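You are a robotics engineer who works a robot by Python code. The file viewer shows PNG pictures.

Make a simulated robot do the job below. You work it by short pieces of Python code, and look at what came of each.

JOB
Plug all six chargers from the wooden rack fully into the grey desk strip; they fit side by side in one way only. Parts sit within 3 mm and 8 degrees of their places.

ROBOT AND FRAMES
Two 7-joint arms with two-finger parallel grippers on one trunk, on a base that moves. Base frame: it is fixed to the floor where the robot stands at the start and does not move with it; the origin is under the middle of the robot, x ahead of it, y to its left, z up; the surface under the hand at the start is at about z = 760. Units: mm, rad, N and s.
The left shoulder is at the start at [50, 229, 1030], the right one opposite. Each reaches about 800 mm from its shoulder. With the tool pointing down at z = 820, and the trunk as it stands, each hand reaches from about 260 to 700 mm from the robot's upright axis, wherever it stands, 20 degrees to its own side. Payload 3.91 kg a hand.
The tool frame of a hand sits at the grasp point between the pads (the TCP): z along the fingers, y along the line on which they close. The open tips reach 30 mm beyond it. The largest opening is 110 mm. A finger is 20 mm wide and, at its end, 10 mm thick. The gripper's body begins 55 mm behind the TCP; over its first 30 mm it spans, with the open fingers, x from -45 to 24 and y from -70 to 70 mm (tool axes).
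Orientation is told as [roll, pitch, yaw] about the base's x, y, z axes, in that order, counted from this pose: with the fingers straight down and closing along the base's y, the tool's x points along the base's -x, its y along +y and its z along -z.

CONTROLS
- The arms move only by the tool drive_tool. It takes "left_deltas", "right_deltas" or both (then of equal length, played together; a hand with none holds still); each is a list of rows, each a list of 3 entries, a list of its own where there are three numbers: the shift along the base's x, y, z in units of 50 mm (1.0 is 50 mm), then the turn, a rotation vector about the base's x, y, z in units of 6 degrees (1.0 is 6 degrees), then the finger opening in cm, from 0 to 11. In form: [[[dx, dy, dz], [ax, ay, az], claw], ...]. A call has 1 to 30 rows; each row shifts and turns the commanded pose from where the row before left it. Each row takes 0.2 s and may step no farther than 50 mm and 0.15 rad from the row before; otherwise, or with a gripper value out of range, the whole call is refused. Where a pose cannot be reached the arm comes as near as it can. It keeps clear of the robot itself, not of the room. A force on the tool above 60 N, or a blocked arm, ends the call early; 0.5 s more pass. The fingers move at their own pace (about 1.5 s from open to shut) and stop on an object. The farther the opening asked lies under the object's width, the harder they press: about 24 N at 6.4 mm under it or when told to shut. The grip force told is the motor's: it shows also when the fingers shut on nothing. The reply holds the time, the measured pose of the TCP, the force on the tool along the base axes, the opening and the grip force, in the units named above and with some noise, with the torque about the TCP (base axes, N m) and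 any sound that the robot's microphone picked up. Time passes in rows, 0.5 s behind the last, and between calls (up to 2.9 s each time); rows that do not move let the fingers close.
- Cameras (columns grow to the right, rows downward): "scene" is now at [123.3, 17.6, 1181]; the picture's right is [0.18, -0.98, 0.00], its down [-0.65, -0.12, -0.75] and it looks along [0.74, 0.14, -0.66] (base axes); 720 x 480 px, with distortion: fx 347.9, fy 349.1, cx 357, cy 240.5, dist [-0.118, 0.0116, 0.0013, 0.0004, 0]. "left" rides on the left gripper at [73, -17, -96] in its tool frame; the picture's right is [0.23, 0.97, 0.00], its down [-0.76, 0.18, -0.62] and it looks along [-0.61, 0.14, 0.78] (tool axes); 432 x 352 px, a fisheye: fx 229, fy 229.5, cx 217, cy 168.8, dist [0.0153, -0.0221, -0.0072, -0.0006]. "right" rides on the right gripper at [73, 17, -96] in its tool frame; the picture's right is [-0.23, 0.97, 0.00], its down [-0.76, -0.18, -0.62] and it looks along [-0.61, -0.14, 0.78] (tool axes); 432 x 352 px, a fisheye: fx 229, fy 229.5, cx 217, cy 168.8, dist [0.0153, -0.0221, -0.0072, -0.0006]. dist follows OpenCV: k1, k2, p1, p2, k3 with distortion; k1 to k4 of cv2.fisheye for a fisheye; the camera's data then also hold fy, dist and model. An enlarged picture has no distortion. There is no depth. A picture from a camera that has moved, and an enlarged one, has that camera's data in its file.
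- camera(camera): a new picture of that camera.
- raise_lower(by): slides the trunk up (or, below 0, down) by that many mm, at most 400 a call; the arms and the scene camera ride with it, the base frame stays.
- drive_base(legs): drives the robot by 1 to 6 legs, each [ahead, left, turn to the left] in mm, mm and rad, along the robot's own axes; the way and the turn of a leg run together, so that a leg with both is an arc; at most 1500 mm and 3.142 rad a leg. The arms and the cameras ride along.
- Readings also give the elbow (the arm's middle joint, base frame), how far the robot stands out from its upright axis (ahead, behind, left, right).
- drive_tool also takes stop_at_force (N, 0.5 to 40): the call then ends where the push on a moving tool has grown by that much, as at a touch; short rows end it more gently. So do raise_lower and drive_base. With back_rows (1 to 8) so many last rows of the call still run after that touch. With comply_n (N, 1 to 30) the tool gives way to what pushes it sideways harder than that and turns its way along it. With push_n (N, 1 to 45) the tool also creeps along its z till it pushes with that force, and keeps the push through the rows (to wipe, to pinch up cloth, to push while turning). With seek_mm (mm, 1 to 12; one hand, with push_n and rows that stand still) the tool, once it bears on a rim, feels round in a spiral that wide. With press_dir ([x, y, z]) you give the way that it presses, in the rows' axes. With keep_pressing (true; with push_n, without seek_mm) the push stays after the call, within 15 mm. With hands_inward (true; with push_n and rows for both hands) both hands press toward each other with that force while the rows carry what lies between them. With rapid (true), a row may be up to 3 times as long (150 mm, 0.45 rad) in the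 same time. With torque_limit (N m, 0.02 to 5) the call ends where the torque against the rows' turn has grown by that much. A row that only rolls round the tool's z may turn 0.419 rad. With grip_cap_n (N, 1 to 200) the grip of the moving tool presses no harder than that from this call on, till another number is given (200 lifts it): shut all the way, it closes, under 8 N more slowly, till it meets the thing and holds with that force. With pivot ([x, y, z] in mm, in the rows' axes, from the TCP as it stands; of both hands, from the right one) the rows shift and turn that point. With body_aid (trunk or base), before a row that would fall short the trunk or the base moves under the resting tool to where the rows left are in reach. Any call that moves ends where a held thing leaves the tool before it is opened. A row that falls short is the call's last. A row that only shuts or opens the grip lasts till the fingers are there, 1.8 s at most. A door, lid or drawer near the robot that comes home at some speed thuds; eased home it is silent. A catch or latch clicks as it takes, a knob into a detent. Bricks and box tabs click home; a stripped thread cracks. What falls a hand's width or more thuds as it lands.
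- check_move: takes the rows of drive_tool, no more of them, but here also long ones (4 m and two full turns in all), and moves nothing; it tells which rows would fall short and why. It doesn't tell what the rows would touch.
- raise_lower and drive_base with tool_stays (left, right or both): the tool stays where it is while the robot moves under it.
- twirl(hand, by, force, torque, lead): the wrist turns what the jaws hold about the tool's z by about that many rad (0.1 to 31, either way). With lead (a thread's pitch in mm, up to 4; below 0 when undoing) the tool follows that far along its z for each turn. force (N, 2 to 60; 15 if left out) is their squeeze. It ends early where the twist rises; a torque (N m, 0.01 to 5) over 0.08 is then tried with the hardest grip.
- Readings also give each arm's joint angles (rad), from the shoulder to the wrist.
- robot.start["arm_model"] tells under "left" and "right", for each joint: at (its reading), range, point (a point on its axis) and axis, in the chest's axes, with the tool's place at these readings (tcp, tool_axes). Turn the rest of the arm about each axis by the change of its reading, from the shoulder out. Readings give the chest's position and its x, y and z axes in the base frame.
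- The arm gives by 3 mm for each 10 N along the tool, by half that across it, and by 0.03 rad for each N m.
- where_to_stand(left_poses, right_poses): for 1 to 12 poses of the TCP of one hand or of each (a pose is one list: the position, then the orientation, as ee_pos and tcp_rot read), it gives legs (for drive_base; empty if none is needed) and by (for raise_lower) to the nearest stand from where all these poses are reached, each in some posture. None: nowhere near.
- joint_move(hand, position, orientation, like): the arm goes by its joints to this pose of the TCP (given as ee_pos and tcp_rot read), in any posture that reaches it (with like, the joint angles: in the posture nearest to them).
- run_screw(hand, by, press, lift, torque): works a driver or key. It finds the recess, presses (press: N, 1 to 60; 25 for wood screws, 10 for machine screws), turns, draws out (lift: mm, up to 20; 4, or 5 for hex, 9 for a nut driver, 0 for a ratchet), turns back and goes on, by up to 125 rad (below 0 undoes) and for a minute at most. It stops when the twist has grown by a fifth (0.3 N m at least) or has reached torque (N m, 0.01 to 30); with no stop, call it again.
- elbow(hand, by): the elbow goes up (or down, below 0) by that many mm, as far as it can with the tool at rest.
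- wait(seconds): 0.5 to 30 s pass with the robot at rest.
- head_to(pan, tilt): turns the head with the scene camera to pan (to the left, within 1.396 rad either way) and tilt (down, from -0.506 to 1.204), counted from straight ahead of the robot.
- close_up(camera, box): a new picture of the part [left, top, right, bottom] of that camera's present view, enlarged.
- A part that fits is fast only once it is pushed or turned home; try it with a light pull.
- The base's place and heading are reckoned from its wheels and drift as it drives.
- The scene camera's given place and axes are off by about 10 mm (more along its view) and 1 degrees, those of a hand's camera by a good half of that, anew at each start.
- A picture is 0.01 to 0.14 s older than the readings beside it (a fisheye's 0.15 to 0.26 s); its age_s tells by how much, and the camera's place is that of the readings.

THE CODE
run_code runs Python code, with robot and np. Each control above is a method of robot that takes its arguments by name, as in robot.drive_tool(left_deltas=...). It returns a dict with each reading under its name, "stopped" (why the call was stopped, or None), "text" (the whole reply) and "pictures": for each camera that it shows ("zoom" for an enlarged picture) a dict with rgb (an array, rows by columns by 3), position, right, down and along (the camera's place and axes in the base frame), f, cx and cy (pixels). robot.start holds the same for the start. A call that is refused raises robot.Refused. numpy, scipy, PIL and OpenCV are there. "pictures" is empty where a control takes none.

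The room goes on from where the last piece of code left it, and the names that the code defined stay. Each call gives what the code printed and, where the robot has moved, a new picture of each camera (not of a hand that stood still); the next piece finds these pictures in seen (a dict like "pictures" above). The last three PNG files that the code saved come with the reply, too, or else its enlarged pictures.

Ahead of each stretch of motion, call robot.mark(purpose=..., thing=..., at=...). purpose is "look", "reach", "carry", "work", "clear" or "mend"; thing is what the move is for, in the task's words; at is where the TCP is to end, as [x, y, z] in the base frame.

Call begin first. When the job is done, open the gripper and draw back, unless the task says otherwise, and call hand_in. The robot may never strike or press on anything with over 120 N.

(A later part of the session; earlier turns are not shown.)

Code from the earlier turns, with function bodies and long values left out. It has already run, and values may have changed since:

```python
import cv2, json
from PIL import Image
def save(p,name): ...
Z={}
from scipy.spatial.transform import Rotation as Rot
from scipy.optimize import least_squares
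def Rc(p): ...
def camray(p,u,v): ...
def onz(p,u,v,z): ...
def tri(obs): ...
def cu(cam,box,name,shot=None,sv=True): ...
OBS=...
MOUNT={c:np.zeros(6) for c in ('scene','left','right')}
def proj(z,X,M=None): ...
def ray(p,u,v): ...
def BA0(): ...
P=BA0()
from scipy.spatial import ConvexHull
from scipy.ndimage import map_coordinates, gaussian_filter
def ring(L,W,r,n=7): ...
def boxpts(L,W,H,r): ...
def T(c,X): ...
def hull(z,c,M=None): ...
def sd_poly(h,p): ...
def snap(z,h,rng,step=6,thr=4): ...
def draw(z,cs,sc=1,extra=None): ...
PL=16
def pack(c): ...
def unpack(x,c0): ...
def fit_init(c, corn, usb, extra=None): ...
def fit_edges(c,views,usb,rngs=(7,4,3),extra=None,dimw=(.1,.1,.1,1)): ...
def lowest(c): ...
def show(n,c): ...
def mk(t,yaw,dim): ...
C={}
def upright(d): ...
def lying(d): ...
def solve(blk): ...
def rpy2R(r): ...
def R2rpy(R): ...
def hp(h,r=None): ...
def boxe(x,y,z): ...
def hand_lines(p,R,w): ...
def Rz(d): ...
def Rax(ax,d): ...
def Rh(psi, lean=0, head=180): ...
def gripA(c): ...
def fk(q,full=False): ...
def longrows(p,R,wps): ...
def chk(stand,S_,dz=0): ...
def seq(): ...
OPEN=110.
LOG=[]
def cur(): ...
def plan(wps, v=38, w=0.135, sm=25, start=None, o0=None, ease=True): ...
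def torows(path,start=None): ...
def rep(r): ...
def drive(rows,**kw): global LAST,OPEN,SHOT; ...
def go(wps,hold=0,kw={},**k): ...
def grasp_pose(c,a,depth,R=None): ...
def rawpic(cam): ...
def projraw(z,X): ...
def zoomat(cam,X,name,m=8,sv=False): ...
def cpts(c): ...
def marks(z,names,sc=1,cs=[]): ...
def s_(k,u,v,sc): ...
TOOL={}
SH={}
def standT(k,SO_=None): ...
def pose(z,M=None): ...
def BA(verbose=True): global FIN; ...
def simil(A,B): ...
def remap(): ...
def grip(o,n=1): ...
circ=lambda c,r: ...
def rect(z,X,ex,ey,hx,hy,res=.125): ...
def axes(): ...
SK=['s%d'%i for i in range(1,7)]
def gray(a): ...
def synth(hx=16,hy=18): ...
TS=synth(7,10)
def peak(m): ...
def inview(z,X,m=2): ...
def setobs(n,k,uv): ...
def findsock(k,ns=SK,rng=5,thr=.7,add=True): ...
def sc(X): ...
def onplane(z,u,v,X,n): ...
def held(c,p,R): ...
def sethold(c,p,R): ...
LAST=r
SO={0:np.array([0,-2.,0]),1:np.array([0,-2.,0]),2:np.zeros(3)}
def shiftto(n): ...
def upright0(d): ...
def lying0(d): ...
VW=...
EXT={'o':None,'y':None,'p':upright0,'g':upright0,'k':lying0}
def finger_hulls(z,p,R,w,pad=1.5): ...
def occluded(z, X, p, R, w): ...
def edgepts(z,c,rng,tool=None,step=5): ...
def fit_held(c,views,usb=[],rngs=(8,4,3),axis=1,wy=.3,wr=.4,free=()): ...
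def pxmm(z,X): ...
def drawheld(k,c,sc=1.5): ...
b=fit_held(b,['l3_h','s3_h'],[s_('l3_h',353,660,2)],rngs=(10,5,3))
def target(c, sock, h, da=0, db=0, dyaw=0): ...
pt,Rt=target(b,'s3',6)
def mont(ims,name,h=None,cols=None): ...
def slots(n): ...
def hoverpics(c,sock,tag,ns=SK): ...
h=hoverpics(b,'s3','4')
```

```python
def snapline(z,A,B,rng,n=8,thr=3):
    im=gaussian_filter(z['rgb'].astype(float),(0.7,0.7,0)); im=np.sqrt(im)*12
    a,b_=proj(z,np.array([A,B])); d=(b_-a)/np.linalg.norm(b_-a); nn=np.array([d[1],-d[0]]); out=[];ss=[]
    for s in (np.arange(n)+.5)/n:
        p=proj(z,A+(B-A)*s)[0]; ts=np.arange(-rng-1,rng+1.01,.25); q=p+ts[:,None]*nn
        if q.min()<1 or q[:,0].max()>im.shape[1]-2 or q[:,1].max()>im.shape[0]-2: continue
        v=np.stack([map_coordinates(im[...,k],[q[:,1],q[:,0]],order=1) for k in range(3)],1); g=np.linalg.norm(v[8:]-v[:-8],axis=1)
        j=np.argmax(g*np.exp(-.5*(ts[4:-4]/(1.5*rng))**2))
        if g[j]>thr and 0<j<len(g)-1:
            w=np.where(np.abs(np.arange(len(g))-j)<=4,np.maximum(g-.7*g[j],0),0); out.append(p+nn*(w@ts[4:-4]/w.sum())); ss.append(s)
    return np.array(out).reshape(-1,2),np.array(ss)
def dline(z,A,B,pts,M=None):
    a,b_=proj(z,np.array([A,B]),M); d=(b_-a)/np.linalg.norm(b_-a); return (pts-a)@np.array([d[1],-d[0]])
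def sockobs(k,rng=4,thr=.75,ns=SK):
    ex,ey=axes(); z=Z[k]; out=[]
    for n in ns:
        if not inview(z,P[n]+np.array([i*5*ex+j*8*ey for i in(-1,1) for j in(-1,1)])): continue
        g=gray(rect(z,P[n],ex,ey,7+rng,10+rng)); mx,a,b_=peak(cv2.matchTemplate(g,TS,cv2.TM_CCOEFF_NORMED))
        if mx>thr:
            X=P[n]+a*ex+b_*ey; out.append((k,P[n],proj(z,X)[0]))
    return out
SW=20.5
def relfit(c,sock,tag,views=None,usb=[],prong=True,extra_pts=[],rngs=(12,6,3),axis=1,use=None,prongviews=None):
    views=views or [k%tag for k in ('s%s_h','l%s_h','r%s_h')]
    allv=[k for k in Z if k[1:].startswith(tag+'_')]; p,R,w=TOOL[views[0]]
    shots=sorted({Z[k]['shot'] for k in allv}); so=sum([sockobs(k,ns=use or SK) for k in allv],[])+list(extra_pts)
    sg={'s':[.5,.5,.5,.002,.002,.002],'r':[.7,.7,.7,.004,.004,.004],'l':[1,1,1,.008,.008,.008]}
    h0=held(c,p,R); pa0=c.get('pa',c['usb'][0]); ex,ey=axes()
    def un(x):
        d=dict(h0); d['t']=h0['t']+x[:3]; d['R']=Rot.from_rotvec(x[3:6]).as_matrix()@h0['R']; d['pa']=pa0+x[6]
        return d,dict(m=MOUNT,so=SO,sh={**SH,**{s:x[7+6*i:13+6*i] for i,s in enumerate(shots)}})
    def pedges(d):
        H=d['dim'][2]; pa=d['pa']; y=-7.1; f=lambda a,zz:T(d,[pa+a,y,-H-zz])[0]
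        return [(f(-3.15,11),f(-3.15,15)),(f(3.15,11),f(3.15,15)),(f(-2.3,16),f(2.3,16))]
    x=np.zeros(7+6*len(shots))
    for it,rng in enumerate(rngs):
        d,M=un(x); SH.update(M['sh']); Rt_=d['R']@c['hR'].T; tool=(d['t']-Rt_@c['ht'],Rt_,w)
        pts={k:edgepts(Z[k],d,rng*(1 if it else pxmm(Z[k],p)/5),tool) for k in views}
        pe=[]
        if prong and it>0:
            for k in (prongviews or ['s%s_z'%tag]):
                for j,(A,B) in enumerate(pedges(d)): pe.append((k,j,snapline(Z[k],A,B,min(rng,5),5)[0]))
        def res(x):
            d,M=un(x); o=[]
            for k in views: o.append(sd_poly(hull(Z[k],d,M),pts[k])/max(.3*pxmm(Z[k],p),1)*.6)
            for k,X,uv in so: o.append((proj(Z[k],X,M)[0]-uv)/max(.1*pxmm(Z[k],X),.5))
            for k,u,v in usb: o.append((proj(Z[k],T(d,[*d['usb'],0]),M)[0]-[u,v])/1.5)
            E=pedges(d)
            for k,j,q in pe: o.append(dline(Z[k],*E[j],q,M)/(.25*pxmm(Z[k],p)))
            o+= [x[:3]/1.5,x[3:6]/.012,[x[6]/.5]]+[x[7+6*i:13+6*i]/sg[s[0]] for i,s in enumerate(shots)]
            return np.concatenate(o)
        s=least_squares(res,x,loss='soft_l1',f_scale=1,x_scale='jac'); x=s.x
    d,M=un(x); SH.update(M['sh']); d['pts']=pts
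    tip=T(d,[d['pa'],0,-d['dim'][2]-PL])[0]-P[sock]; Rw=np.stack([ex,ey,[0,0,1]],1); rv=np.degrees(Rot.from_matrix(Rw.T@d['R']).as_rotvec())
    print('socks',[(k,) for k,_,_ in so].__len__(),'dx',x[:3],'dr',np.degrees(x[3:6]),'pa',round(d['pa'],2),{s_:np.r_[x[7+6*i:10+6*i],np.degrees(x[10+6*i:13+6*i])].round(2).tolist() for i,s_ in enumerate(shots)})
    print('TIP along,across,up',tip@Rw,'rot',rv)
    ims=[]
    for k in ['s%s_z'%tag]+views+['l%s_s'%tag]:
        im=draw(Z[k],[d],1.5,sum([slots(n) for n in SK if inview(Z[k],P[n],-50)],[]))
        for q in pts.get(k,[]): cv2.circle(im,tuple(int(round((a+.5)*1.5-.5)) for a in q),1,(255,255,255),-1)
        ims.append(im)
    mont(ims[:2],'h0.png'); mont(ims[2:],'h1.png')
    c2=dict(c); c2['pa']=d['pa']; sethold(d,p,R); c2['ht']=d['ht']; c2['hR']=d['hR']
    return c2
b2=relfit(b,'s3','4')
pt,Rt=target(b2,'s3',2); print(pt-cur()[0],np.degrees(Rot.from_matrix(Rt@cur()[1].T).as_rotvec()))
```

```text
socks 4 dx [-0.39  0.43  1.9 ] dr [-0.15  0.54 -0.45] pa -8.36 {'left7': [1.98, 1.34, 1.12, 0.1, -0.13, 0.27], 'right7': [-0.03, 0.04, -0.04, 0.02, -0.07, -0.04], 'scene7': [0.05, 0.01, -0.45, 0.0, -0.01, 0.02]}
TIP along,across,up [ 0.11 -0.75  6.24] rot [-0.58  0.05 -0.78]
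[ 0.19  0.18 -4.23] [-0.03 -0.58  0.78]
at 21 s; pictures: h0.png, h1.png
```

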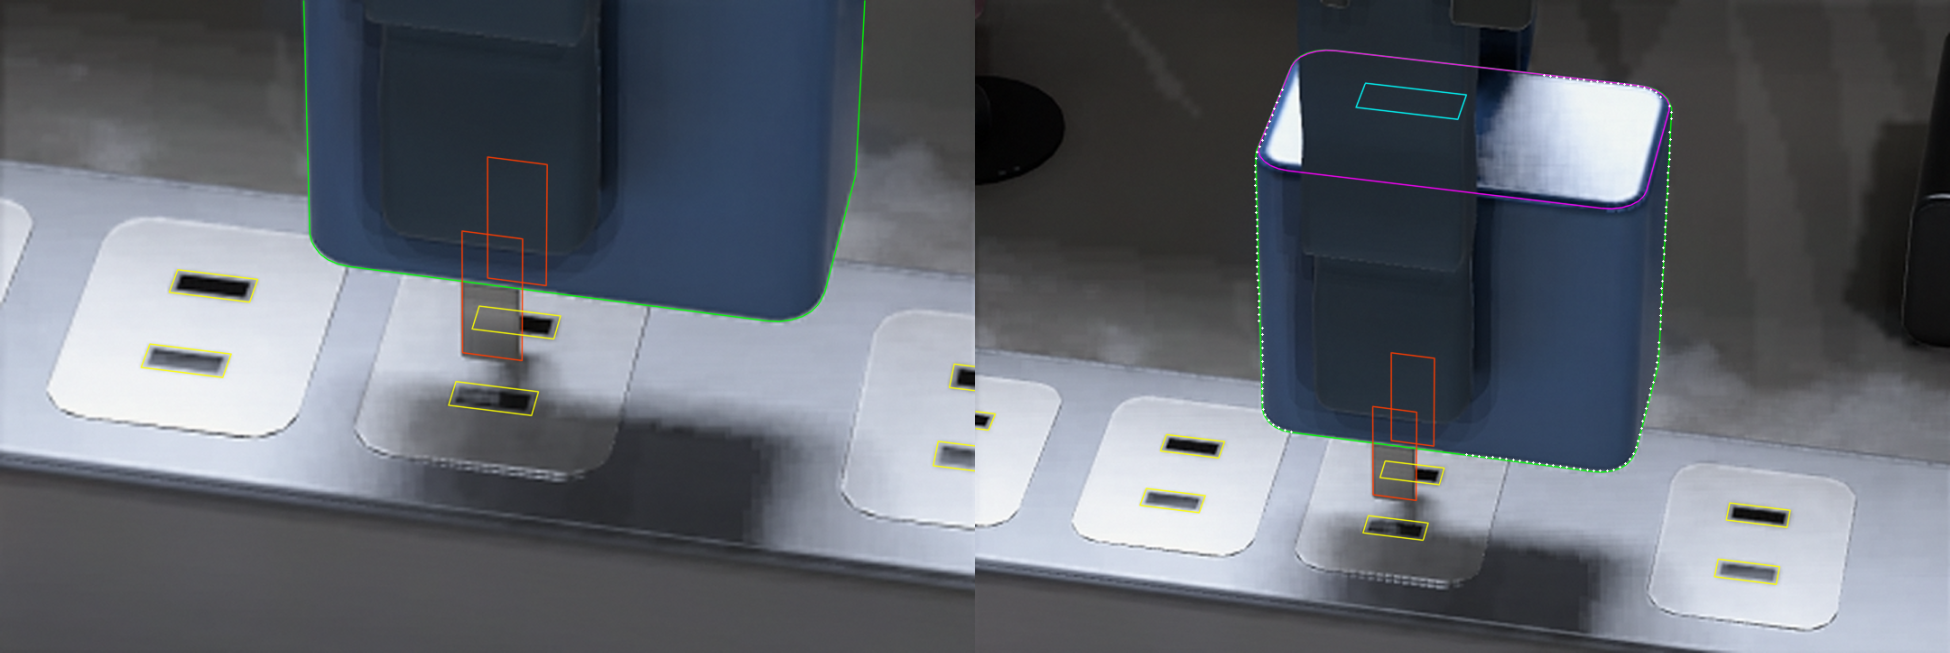

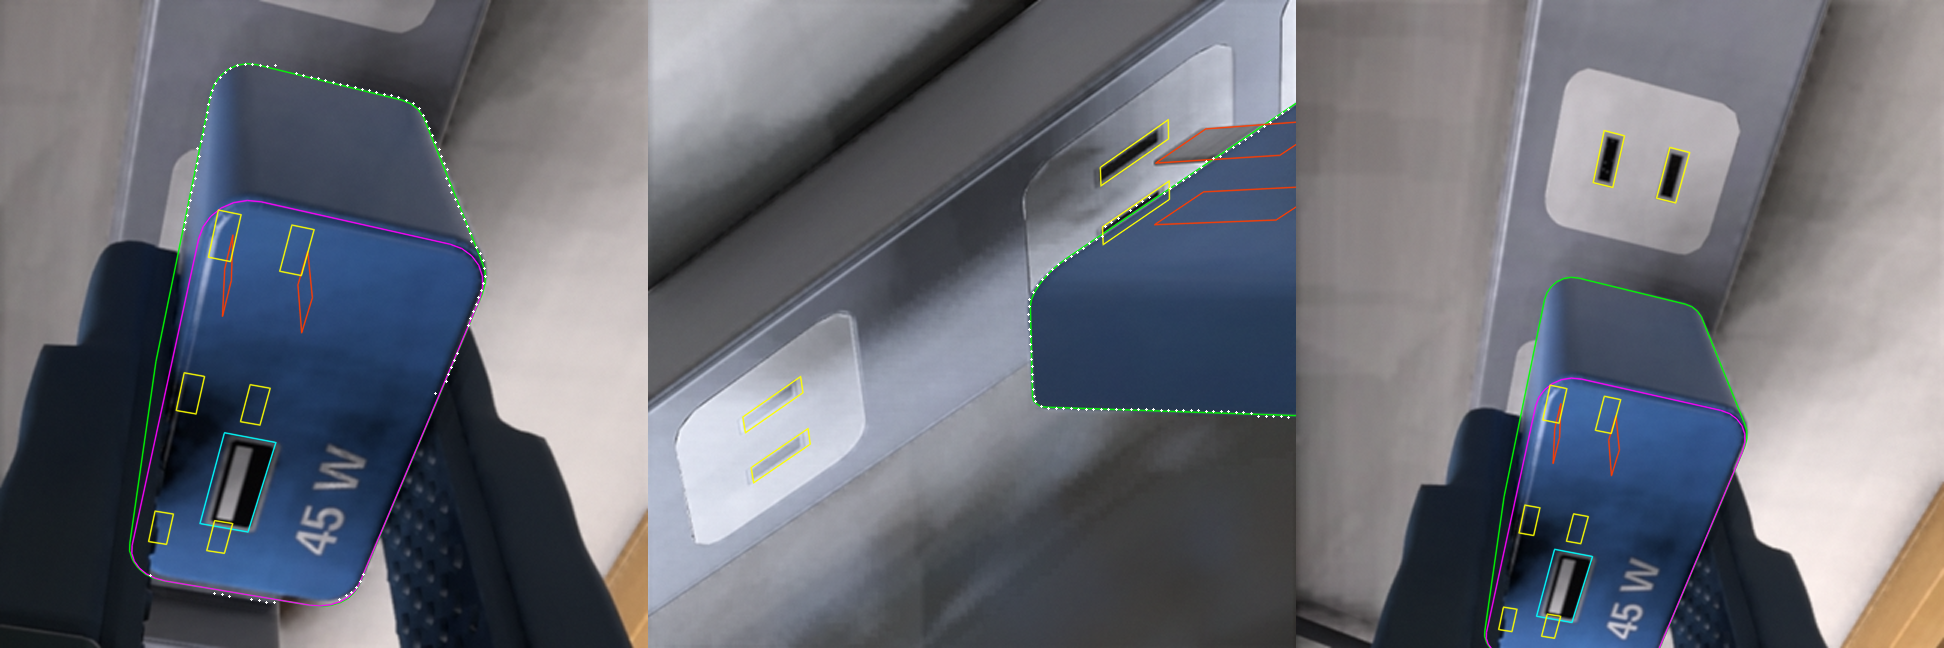

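```python
def tipof(c,r=None):
    p,R=hp('left',r or LAST); h=held(c,p,R); ex,ey=axes(); return T(h,[h.get('pa',h['usb'][0]),0,-h['dim'][2]-PL])[0]
def tiprel(c,sock):
    ex,ey=axes(); return (tipof(c)-P[sock])@np.stack([ex,ey,[0,0,1]],1)
robot.mark(purpose='work',thing='blue 45 W charger',at=target(b2,'s3',-16)[0].tolist())
path=[(*target(b2,'s3',h),15) for h in (3.5,1.5,-0.5,-3,-6)]
r=drive(torows(path),stop_at_force=10); print(tiprel(b2,'s3'))
```

```text
t 22.9 stopped None | pos [664.2, 129.9, 846.1] rot [-0.012, 0.004, 1.615] F [-2.0, -0.7, 2.6] T [0.04, 0.13, 0.0] w 29.7 gf 24.0 q [1.866, 1.281, -1.908, 1.791, -1.51, 1.494, -0.461] elbow [501.0, 382.1, 1057.0] chest [87.2, 27.1, 1030.9]
  >> left joints allow a turn about the tool's z of: [2.443, -3.316] / stops so far: 1
[-0.64 -0.85 -2.28]
at 23 s; pictures: scene, left
```

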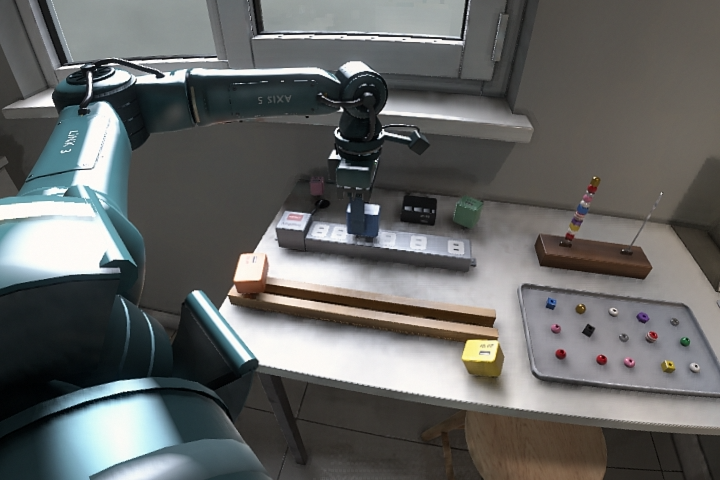

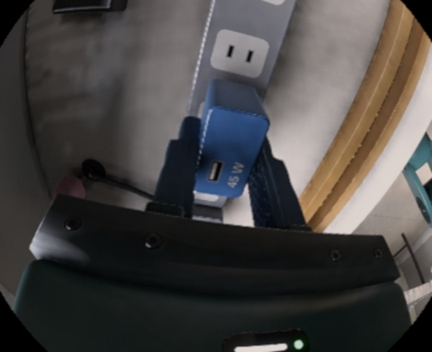

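```python
h=hoverpics(b2,'s3','5')
mont([draw(Z['s5_z'],[],1.4),draw(Z['s5_z'],[h],1.4,slots('s3'))],'h0.png')
mont([draw(Z['r5_h'],[],1.5),draw(Z['r5_h'],[h],1.5,slots('s3')),marks(Z['l5_s'],SK,1.5,[h])],'h1.png')
```

```text
at 23 s; pictures: h0.png, h1.png
```

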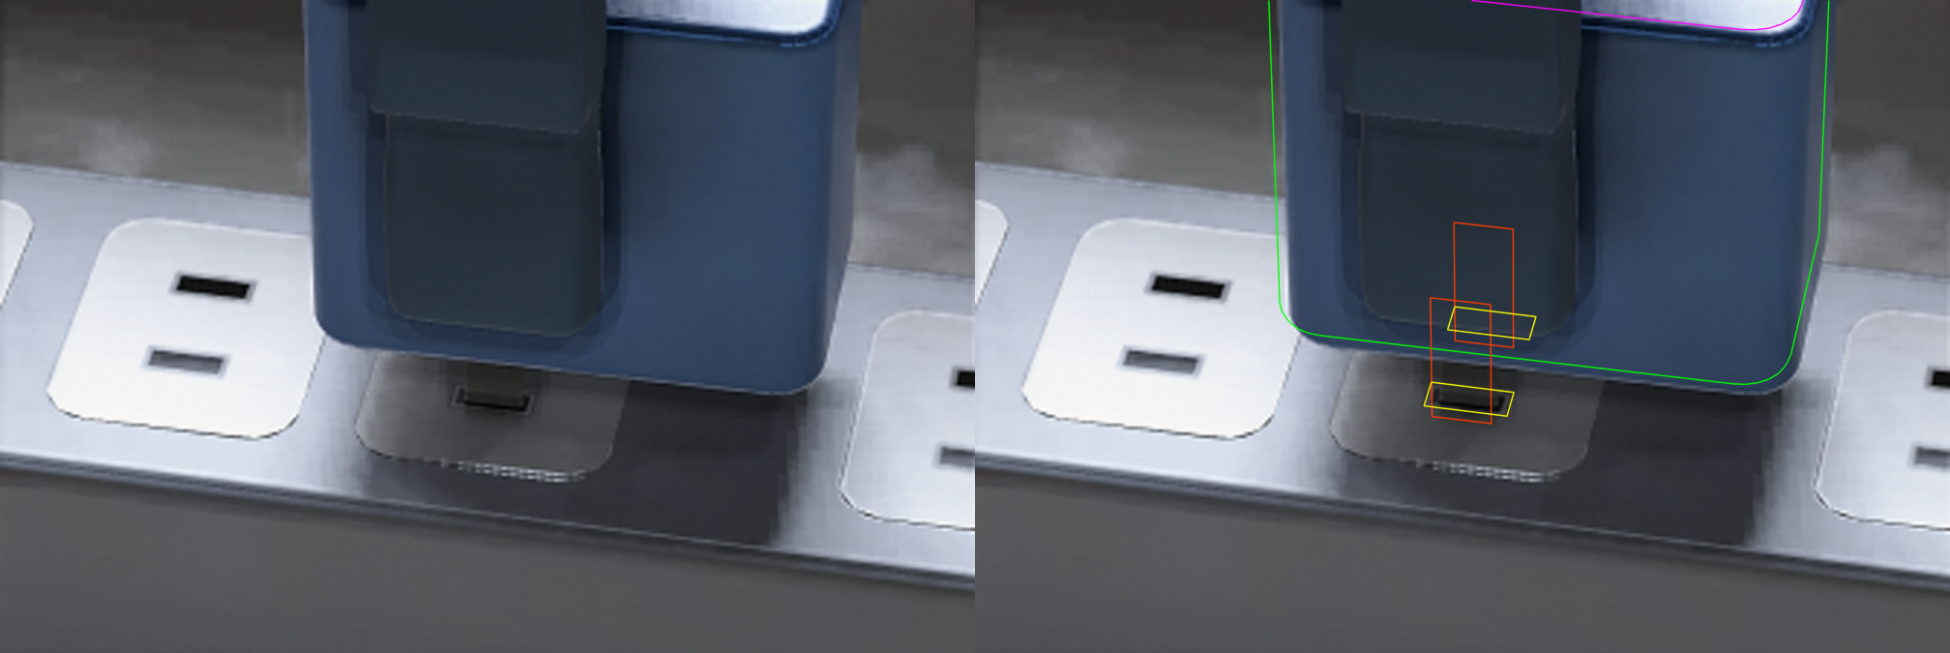

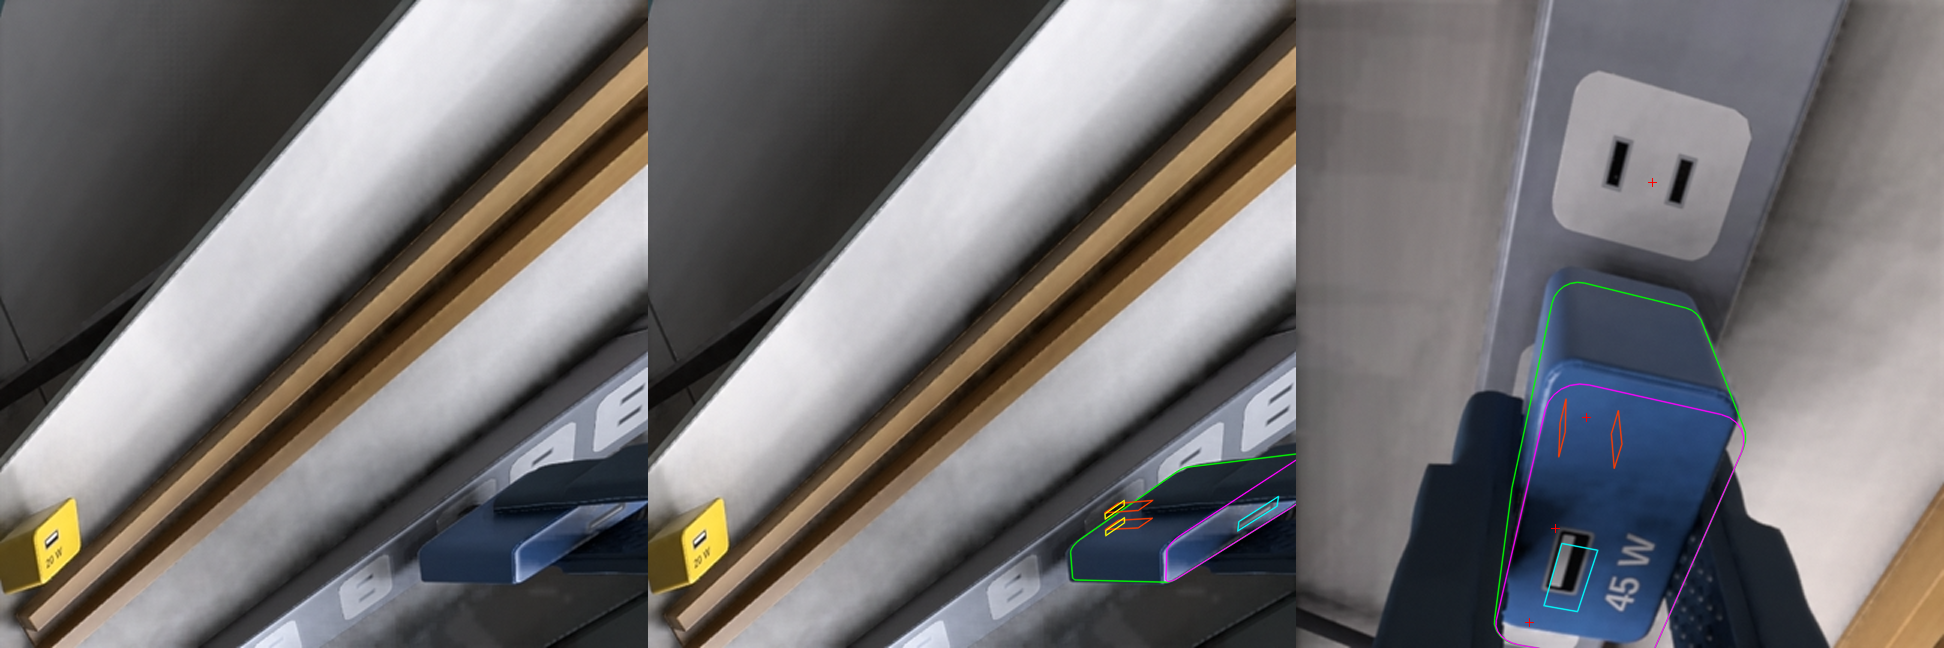

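```python
still=lambda n,o=None:[[[0,0,0],[0,0,0],(OPEN if o is None else o)/10]]*n
r=drive(still(6),push_n=22); print(tiprel(b2,'s3'))
def gappic(c,sock,tag):
    h=held(c,*cur()); ex,ey=axes()
    zoomat('scene',np.r_[cpts(h),[P[sock]-24*ey]],'s%s_h'%tag,m=5); zoomat('left',cpts(h),'l%s_h'%tag,m=10)
    d=seated(c,sock)
    mont([draw(Z['s%s_h'%tag],[],1.4),draw(Z['s%s_h'%tag],[d],1.4)],'h0.png')
    mont([draw(Z['l%s_h'%tag],[h],1.5)],'h1.png')
def seated(c,sock):
    ex,ey=axes(); d=dict(c); d['R']=np.stack([ex,ey,[0,0,1]],1); d['t']=P[sock]-d['R']@np.array([c.get('pa',c['usb'][0]),0,-c['dim'][2]]); return d
gappic(b2,'s3','6')
```

```text
t 24.2 stopped None | pos [664.1, 130.1, 839.1] rot [-0.015, 0.001, 1.615] F [-3.9, 4.1, 19.5] T [0.27, 0.23, -0.01] w 29.7 gf 24.2 q [1.845, 1.278, -1.909, 1.789, -1.522, 1.475, -0.457] elbow [502.2, 381.3, 1052.2] chest [86.6, 28.2, 1030.4]
  >> left joints allow a turn about the tool's z of: [2.443, -3.316] / stops so far: 1
[-1.02 -0.77 -9.27]
at 24 s; pictures: scene, left, h0.png, h1.png
```

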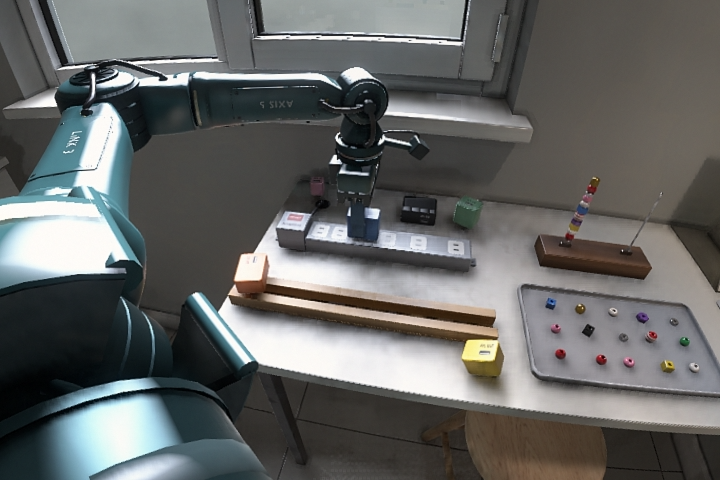

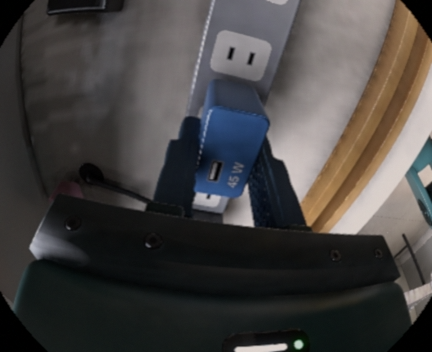

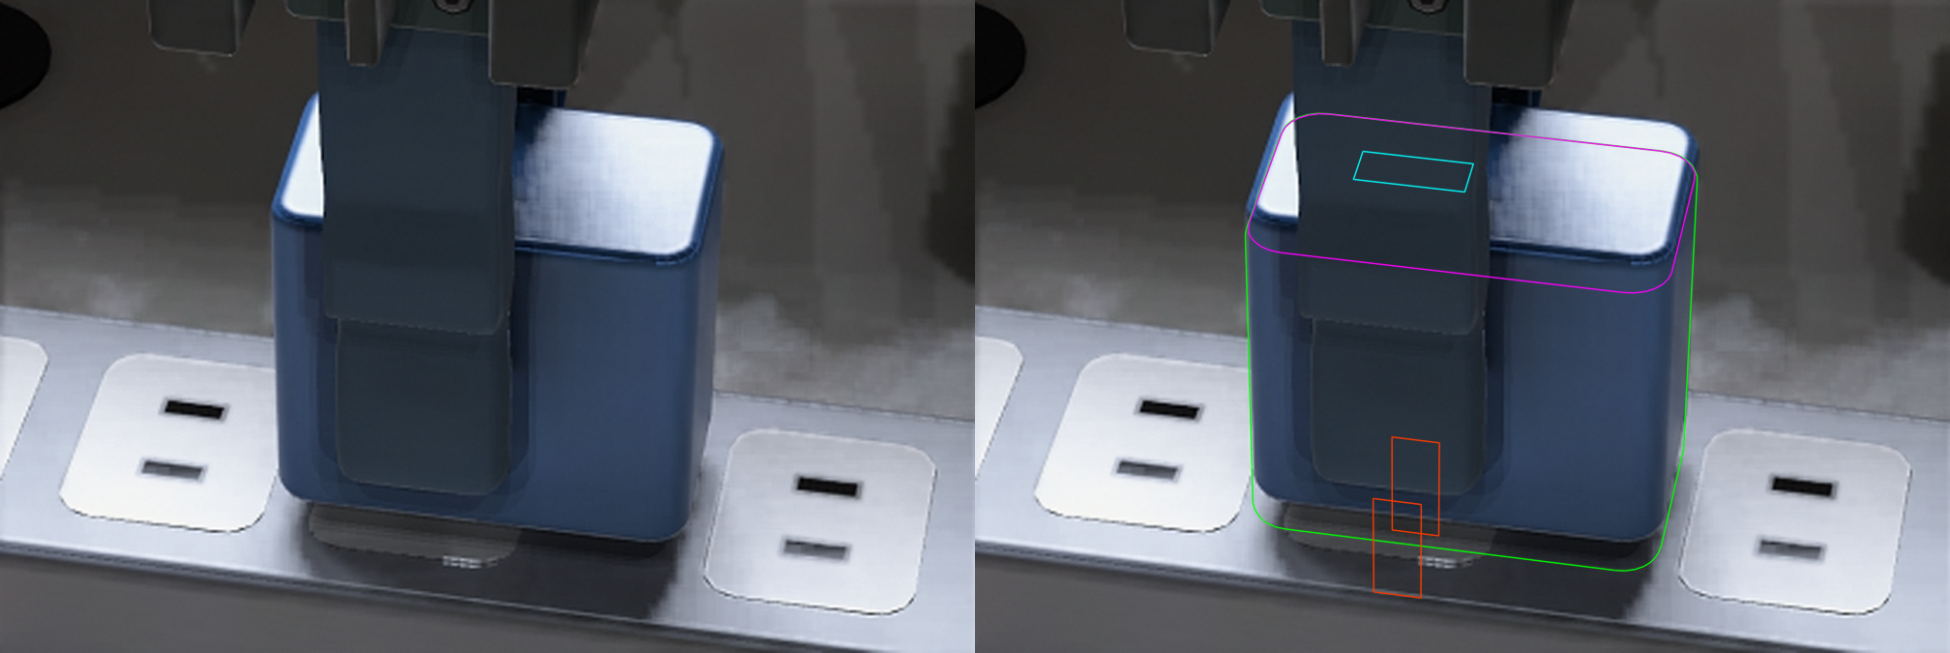

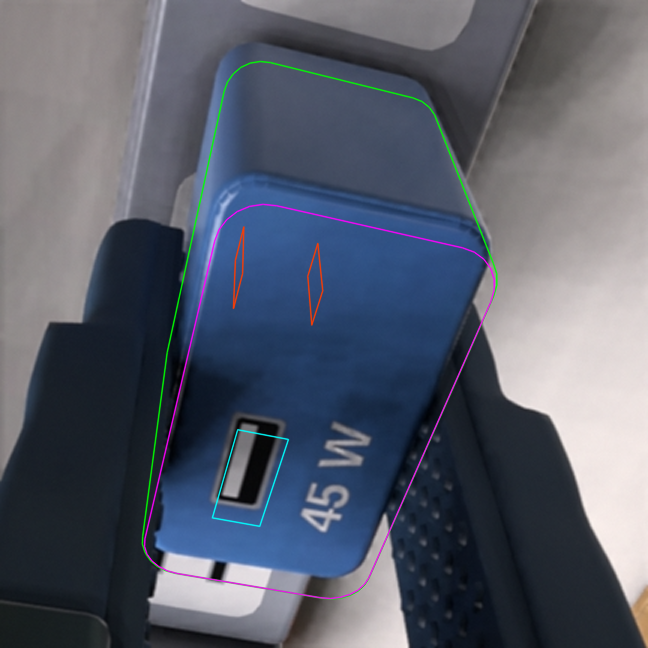

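```python
r=drive(still(8),push_n=32,comply_n=4); print(tiprel(b2,'s3'))
gappic(b2,'s3','7')
```

```text
t 26.0 stopped None | pos [663.3, 129.1, 833.0] rot [-0.017, 0.01, 1.614] F [-1.3, 2.9, 30.7] T [0.1, 0.35, -0.03] w 29.7 gf 24.0 q [1.831, 1.283, -1.908, 1.789, -1.527, 1.456, -0.463] elbow [499.0, 382.3, 1051.5] chest [86.1, 28.0, 1030.3]
  >> left joints allow a turn about the tool's z of: [2.443, -3.316] / heard: snap / stops so far: 1
[  0.47  -1.48 -15.4 ]
at 26 s; pictures: scene, left, h0.png, h1.png
```

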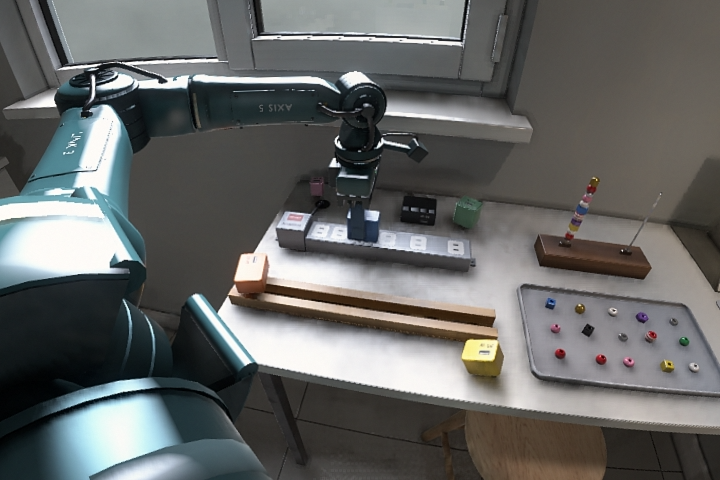

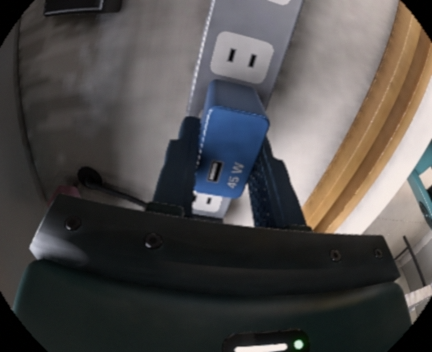

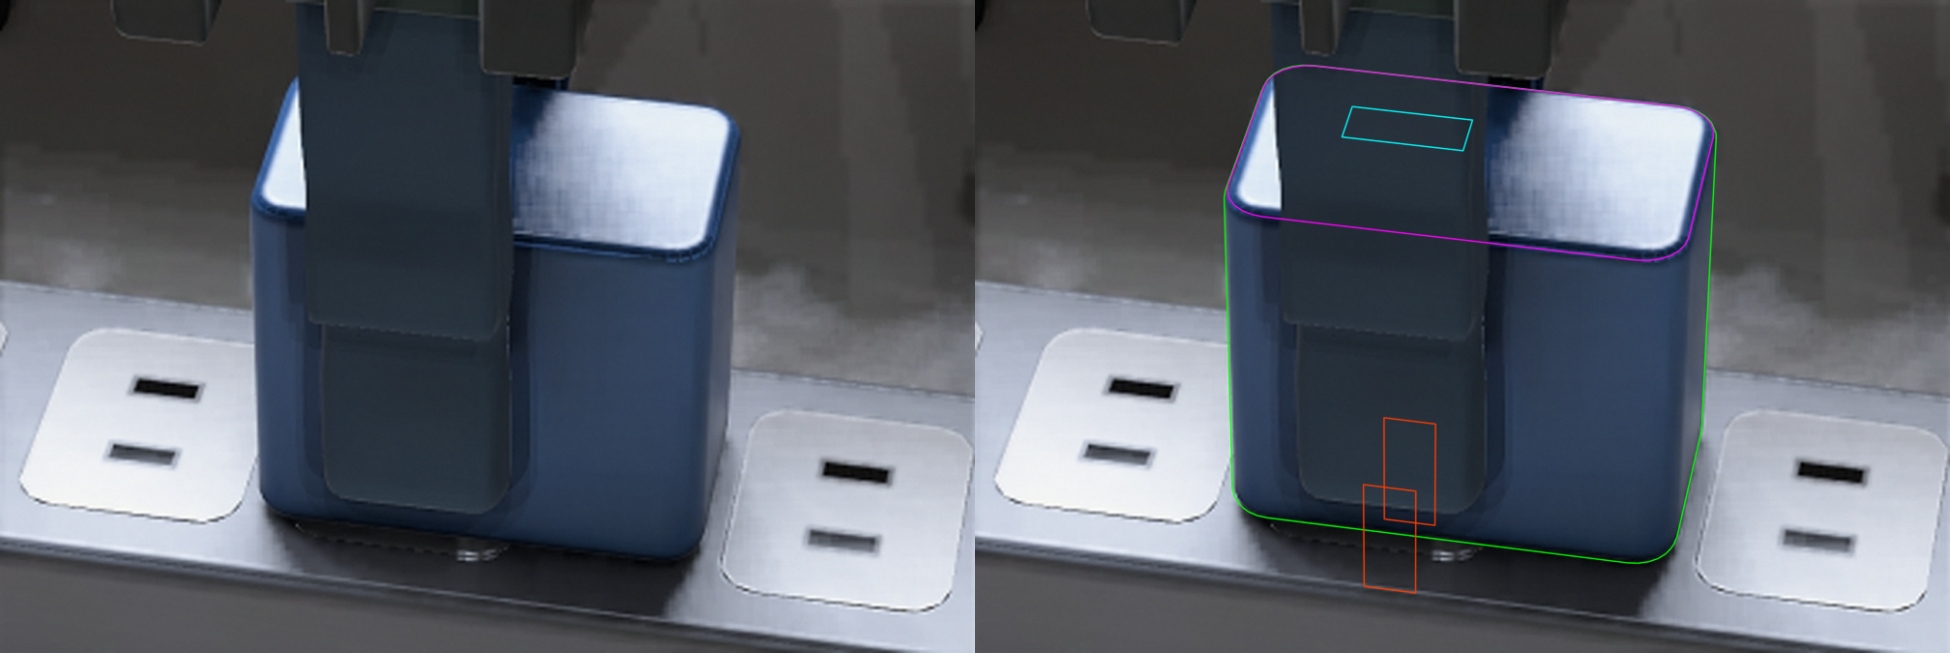

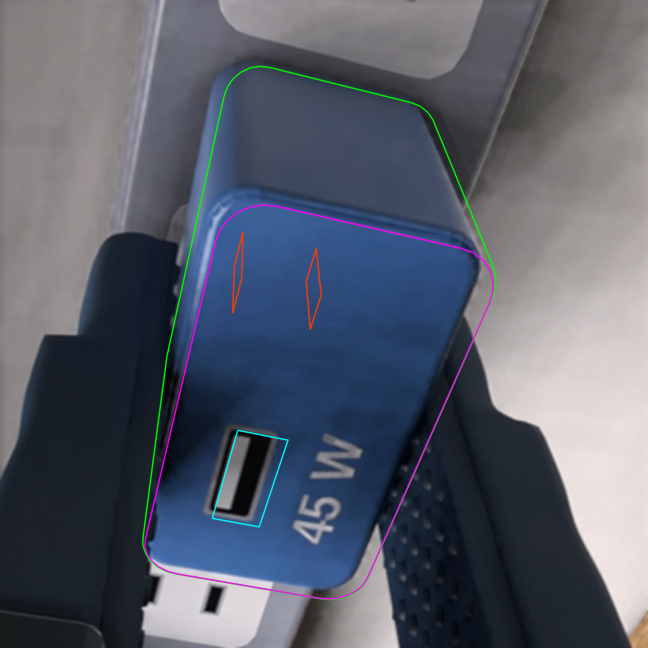

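```python
r=robot.camera(camera='left'); print(r.keys()); print(r['text'])
z=robot.start['pictures']['left']; p,R=hp('left'); 
print(R.T@(z['position']-p), (R.T@Rc(z)).round(4).tolist())
for k in ['l1_b','l2_h','l3_h','l4_h','l5_h']:
    if k in TOOL: p,R,_=TOOL[k]; print(k,R.T@(Z[k]['position']-p),(R.T@Rc(Z[k])).round(4).tolist())
for i in range(4):
    z=robot.camera(camera='left')['pictures']['left']; print(z['position'],z['along'].round(4).tolist(),z['right'].round(4).tolist())
p,R=cur(); print(p+R@[73,-17,-96])
```

```text
dict_keys(['stopped', 'text', 'taken', 'pictures'])
taken
[ 72.73 -16.76 -96.42] [[0.2268, -0.7616, -0.6072], [0.974, 0.1778, 0.1407], [0.0009, -0.6233, 0.7819]]
l2_h [ 73.7  -16.97 -95.55] [[0.2279, -0.7604, -0.6081], [0.9737, 0.1778, 0.1426], [-0.0003, -0.6247, 0.781]]
l3_h [ 72.37 -15.38 -94.76] [[0.2271, -0.7603, -0.6085], [0.9739, 0.1772, 0.1419], [-0.0001, -0.6249, 0.7807]]
l4_h [ 72.89 -16.63 -95.96] [[0.2291, -0.7609, -0.6072], [0.9734, 0.1788, 0.1431], [-0.0003, -0.6238, 0.7816]]
l5_h [ 73.8  -15.9  -94.22] [[0.2268, -0.7618, -0.6069], [0.9738, 0.1773, 0.1415], [-0.0003, -0.6231, 0.7821]]
[680.9  58.  929.6] [-0.1531, 0.595, -0.789] [-0.9628, -0.2698, -0.0167]
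[680.9  58.  929.6] [-0.1531, 0.595, -0.789] [-0.9628, -0.2698, -0.0167]
[680.9  58.  929.6] [-0.1531, 0.595, -0.789] [-0.9628, -0.2698, -0.0167]
[680.9  58.  929.6] [-0.1531, 0.595, -0.789] [-0.9628, -0.2698, -0.0167]
[681.76  57.8  930.  ]
at 26 s; pictures: none, as the robot has not moved
```

```python
TC=np.array([72.8,-16.8,-96.0]); RC=np.array([[0.2275,-0.7614,-0.6072],[0.9738,0.1779,0.1418],[0,-0.6235,0.7818]]); U,_,Vt=np.linalg.svd(RC); RC=U@Vt
def cur():
    z=robot.camera(camera='left')['pictures']['left']; U,_,Vt=np.linalg.svd(Rc(z)); R=U@Vt@RC.T
    return np.array(z['position'])-R@TC,R
print(cur()[0],R2rpy(cur()[1]))
def boxsurf(x,y,z,st=5):
    g=[np.linspace(a,b_,max(2,int(np.ceil((b_-a)/st))+1)) for a,b_ in (x,y,z)]; X=np.stack(np.meshgrid(*g,indexing='ij'),-1).reshape(-1,3)
    m=np.zeros(len(X),bool)
    for i,(a,b_) in enumerate((x,y,z)): m|=np.isclose(X[:,i],a)|np.isclose(X[:,i],b_)
    return X[m]
def cyl(r,z0,z1,st=8):
    a=np.linspace(0,2*np.pi,32); return np.array([[r*np.cos(t),r*np.sin(t),z] for t in a for z in np.arange(z0,z1+1,st)])
CAMB=((-19,19),(-19,19),(-40,2))
HFIX={'body':np.r_[boxsurf((-22,22),(-64,64),(-107,-55)),boxsurf((-45,-22),(-25,25),(-107,-55))],'wrist':np.r_[cyl(40,-150,-107),cyl(62,-240,-150)],'cam':TC+boxsurf(*CAMB)@RC.T}
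def handpts(w):
    f=np.r_[boxsurf((-10,10),(w/2,w/2+11),(5,30),3),boxsurf((-10.5,10.5),(w/2,w/2+15),(-43,5),4),boxsurf((-14,14),(w/2,w/2+16),(-66,-43))]
    return dict(HFIX,fing=np.r_[f,f*[1,-1,1]])
p,R=cur(); z=cu('scene',[300,55,450,250],'s8_hand',sv=False); zz=cu('right',[330,0,432,130],'r8_hand',sv=False)
def dots(z,sc):
    im=draw(z,[],sc)
    for k,X in handpts(30).items():
        for q in proj(z,p+X[::2]@R.T): cv2.circle(im,tuple(int(a*sc) for a in q),1,(255,255,0),-1)
    return im
mont([draw(z,[],1.4),dots(z,1.4)],'h0.png')
mont([draw(zz,[],1.6),dots(zz,1.6)],'h1.png')
```

```text
[662.79 129.34 832.74] [-0.02  0.01  1.61]
at 26 s; pictures: h0.png, h1.png
```

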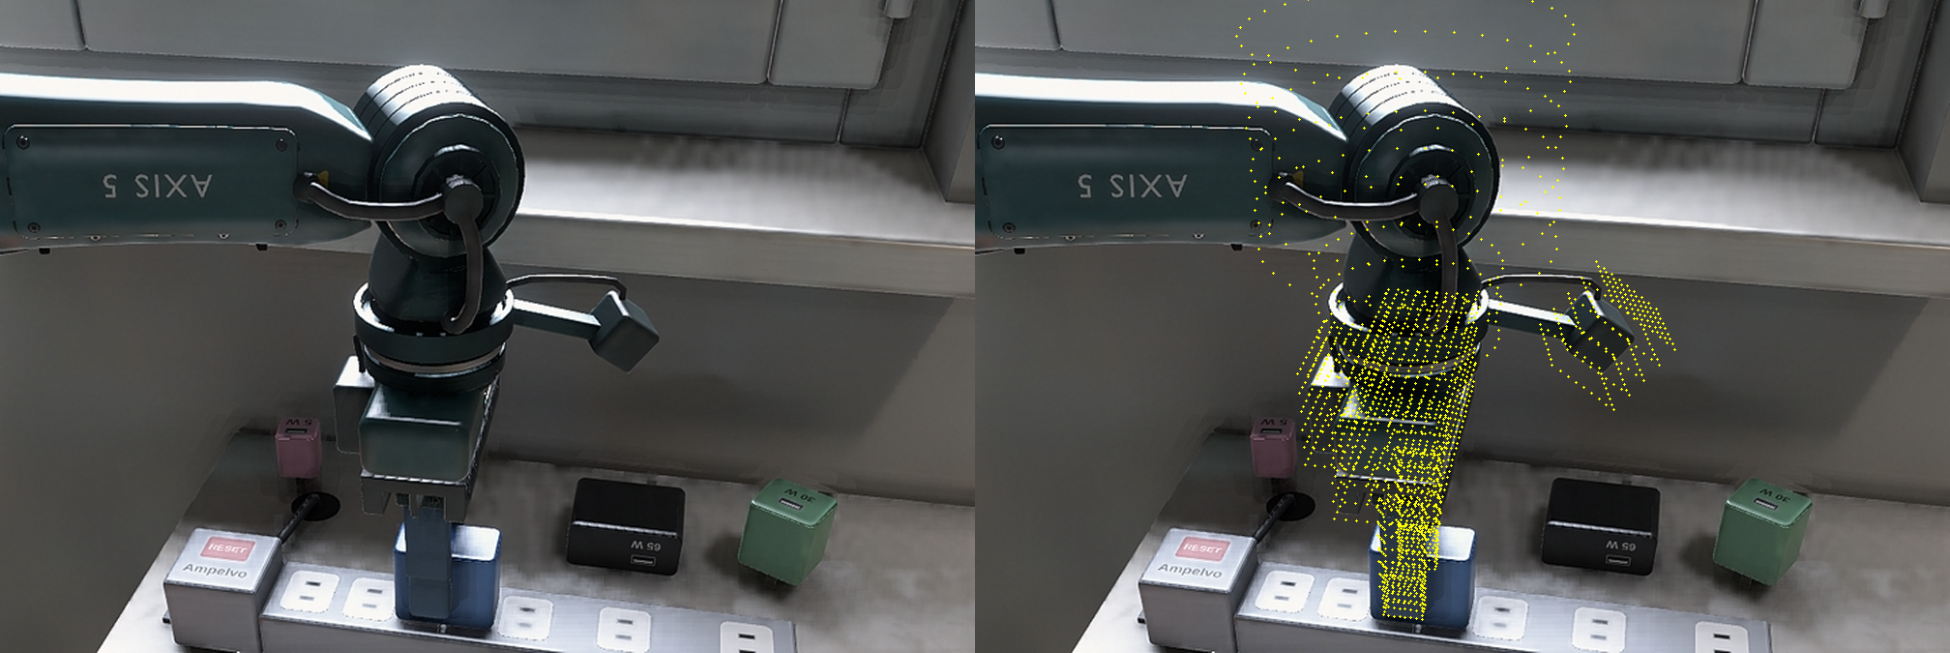

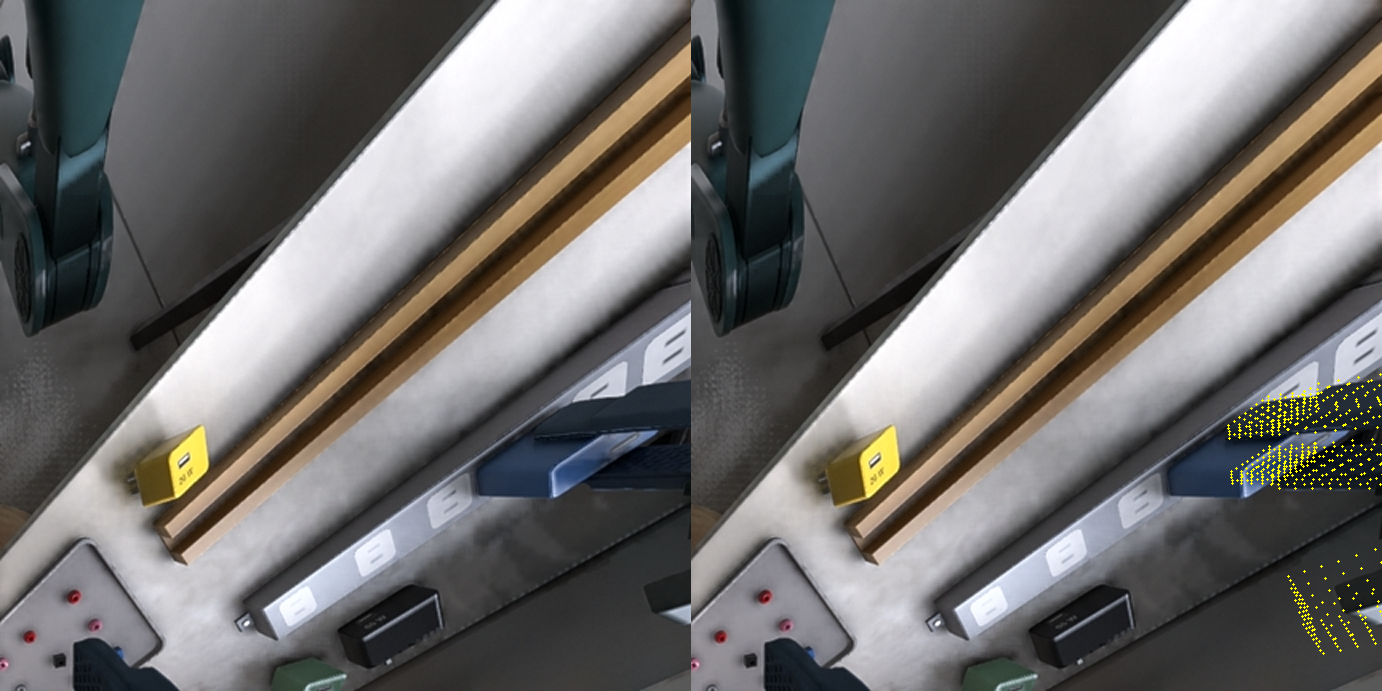

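```python
HFIX['cam']=TC+(boxsurf((-15,15),(-15,15),(-32,1))+MOUNT['left'][:3]*.6)@RC.T
HFIX['wrist']=np.r_[cyl(38,-150,-107),cyl(55,-230,-150)]
C['b']=seated(b2,'s3')
def obst(skip=()):
    ex,ey=axes(); Rw=np.stack([ex,ey,[0,0,1]],1); o=np.r_[P['s1'][:2],0]; O={}
    def add(n,x,y,z): O[n]=(o+Rw@np.array([np.mean(x),np.mean(y),np.mean(z)]),Rw,np.array([x[1]-x[0],y[1]-y[0],z[1]-z[0]])/2)
    zs=P['s1'][2]
    add('sill',(-900,345),(138,300),(923,953)); add('wall',(-900,900),(198,400),(0,930)); add('desk',(-112,900),(-250,198),(700,761))
    add('strip',(-20,254),(-22,22),(761,zs)); add('block',(-73,-21),(-26,26),(761,806.3))
    rk=sc(P['rk_lf']); rr=sc(P['rk_rb']); r2=sc(P['rk2_rf'])
    add('rail1',(rk[0],rr[0]),(rk[1],rr[1]),(761,782.5)); add('rail2',(rk[0],rr[0]),(r2[1],r2[1]+14),(761,782.5))
    add('beads',(345,530),(-5,75),(761,900)); add('tray',(320,620),(-240,-55),(761,775))
    for n,c in C.items():
        if n not in skip: O[n]=(T(c,[0,0,-c['dim'][2]/2])[0],c['R'],c['dim'][:3]/2)
    return O
def clear(path,skip=(),hold=None,thr=25,start=None):
    O=obst(skip); p0,R0_=start or cur(); full=[]; prev=(p0,R0_,OPEN)
    for s in path:
        rv=Rot.from_matrix(s[1]@prev[1].T).as_rotvec()
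        for f in (.33,.67,1): full.append((prev[0]+(s[0]-prev[0])*f,Rot.from_rotvec(rv*f).as_matrix()@prev[1],prev[2]+(s[2]-prev[2])*f))
        prev=s
    best={}
    for i,(p,R,w) in enumerate(full):
        parts=handpts(w if hold is None else LAST['left_grip_width'])
        if hold is not None:
            L,W,H,_=hold['dim']; pa=hold.get('pa',hold['usb'][0])
            parts['held']=hold['ht']+boxsurf((-L/2,L/2),(-W/2,W/2),(-H,0),4)@hold['hR'].T; parts['prong']=hold['ht']+boxsurf((pa-3.2,pa+3.2),(-7.1,7.1),(-H-PL,-H),4)@hold['hR'].T
        for pn,X in parts.items():
            Xw=p+X@R.T
            for n,(c,Ro,hs) in O.items():
                q=np.abs((Xw-c)@Ro)-hs; d=(np.linalg.norm(np.maximum(q,0),axis=1)+np.minimum(q.max(1),0)).min()
                if d<best.get((pn,n),(thr,))[0]: best[(pn,n)]=(round(float(d),1),round(i/3,1))
    print('clearance',dict(sorted(best.items(),key=lambda kv:kv[1][0])),'rows',len(path)); return best
o_,d_=ray(Z['s_floor'],490,30); print('beadblock',[sc(onz(Z['s_floor'],u,v,761)) for u,v in [(447,57),(592,71)]], sc(onz(Z['s_floor'],424,85,770)))
c=C['p']; psi=np.degrees(np.arctan2(c['R'][1,0],c['R'][0,0]))-90; print(psi)
Rp=Rh(psi,35,180+psi); cen=T(c,[0,0,-12.6])[0]; pp=cen+Rp[:,2]*8.5-30*Rp[:,2]; print(pp)
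p,R=cur()
path=plan([(p+[0,0,52],R,48),(np.array([685,185,900.]),Rh(55,15,200),46),(pp-65*Rp[:,2],Rp,44)],o0=48,sm=22)
OPEN_=OPEN; OPEN=48; clear(path); clear(plan([(pp,Rp,42)],start=(pp-65*Rp[:,2],Rp)),start=(pp-65*Rp[:,2],Rp)); OPEN=OPEN_
print(robot.check_move(left_deltas=torows(path))['text'])
```

```text
beadblock [array([380.26,  15.97, 761.  ]), array([577.9,  10.3, 761. ])] [333.53 -62.53 770.  ]
9.705420187877294
[787.67 248.66 810.41]
clearance {('fing', 'b'): (7.5, 0.0), ('fing', 'strip'): (16.5, 0.0)} rows 15
clearance {('fing', 'p'): (8.0, 3.7), ('fing', 'desk'): (19.1, 3.7), ('cam', 'block'): (24.2, 3.7)} rows 4
every row is in reach
at 26 s; pictures: scene
```

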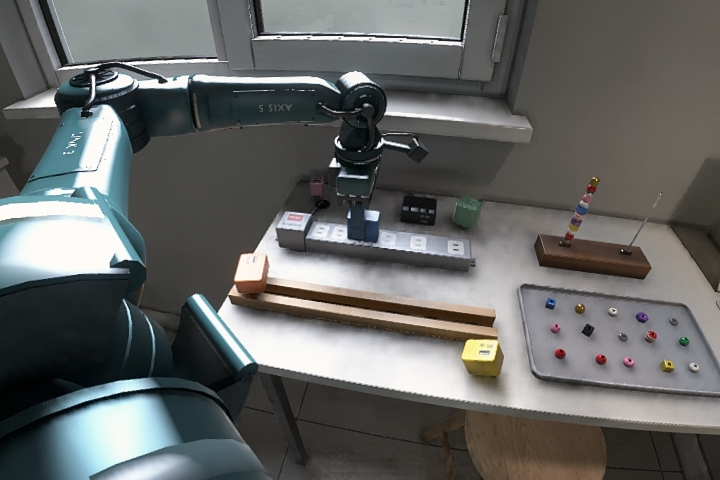

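```python
robot.mark(purpose='clear',thing='blue 45 W charger',at=(cur()[0]+[0,0,52]).tolist())
r=grip(48)
robot.mark(purpose='reach',thing='purple 5 W charger',at=pp.tolist())
p,R=cur()
r=go([(p+[0,0,52],R,48),(np.array([685,185,900.]),Rh(55,15,200),46),(pp-65*Rp[:,2],Rp,44)],sm=22)
```

```text
t 27.2 stopped None | pos [664.2, 130.3, 831.6] rot [-0.012, 0.01, 1.615] F [0.6, 0.8, -0.2] T [0.01, 0.0, -0.03] w 47.5 gf 0.1 q [1.827, 1.283, -1.904, 1.789, -1.527, 1.457, -0.464] elbow [496.8, 383.2, 1050.5] chest [87.7, 28.3, 1030.8]
  >> left joints allow a turn about the tool's z of: [2.443, -3.316] / stops so far: 1
t 30.7 stopped None | pos [749.7, 243.9, 850.7] rot [-0.001, -0.62, 0.171] F [1.4, -0.1, 0.0] T [-0.01, 0.02, -0.02] w 44.9 gf 0.0 q [1.792, 1.578, -1.874, 1.894, -2.166, 1.218, -1.957] elbow [437.7, 445.2, 1028.9] chest [87.6, 28.2, 1030.8]
  >> left joints allow a turn about the tool's z of: [1.047, -4.887] / stops so far: 1
  err [ -1.95   0.43 -13.68] [-0.02 -0.46  0.07]
at 31 s; pictures: scene, left
```

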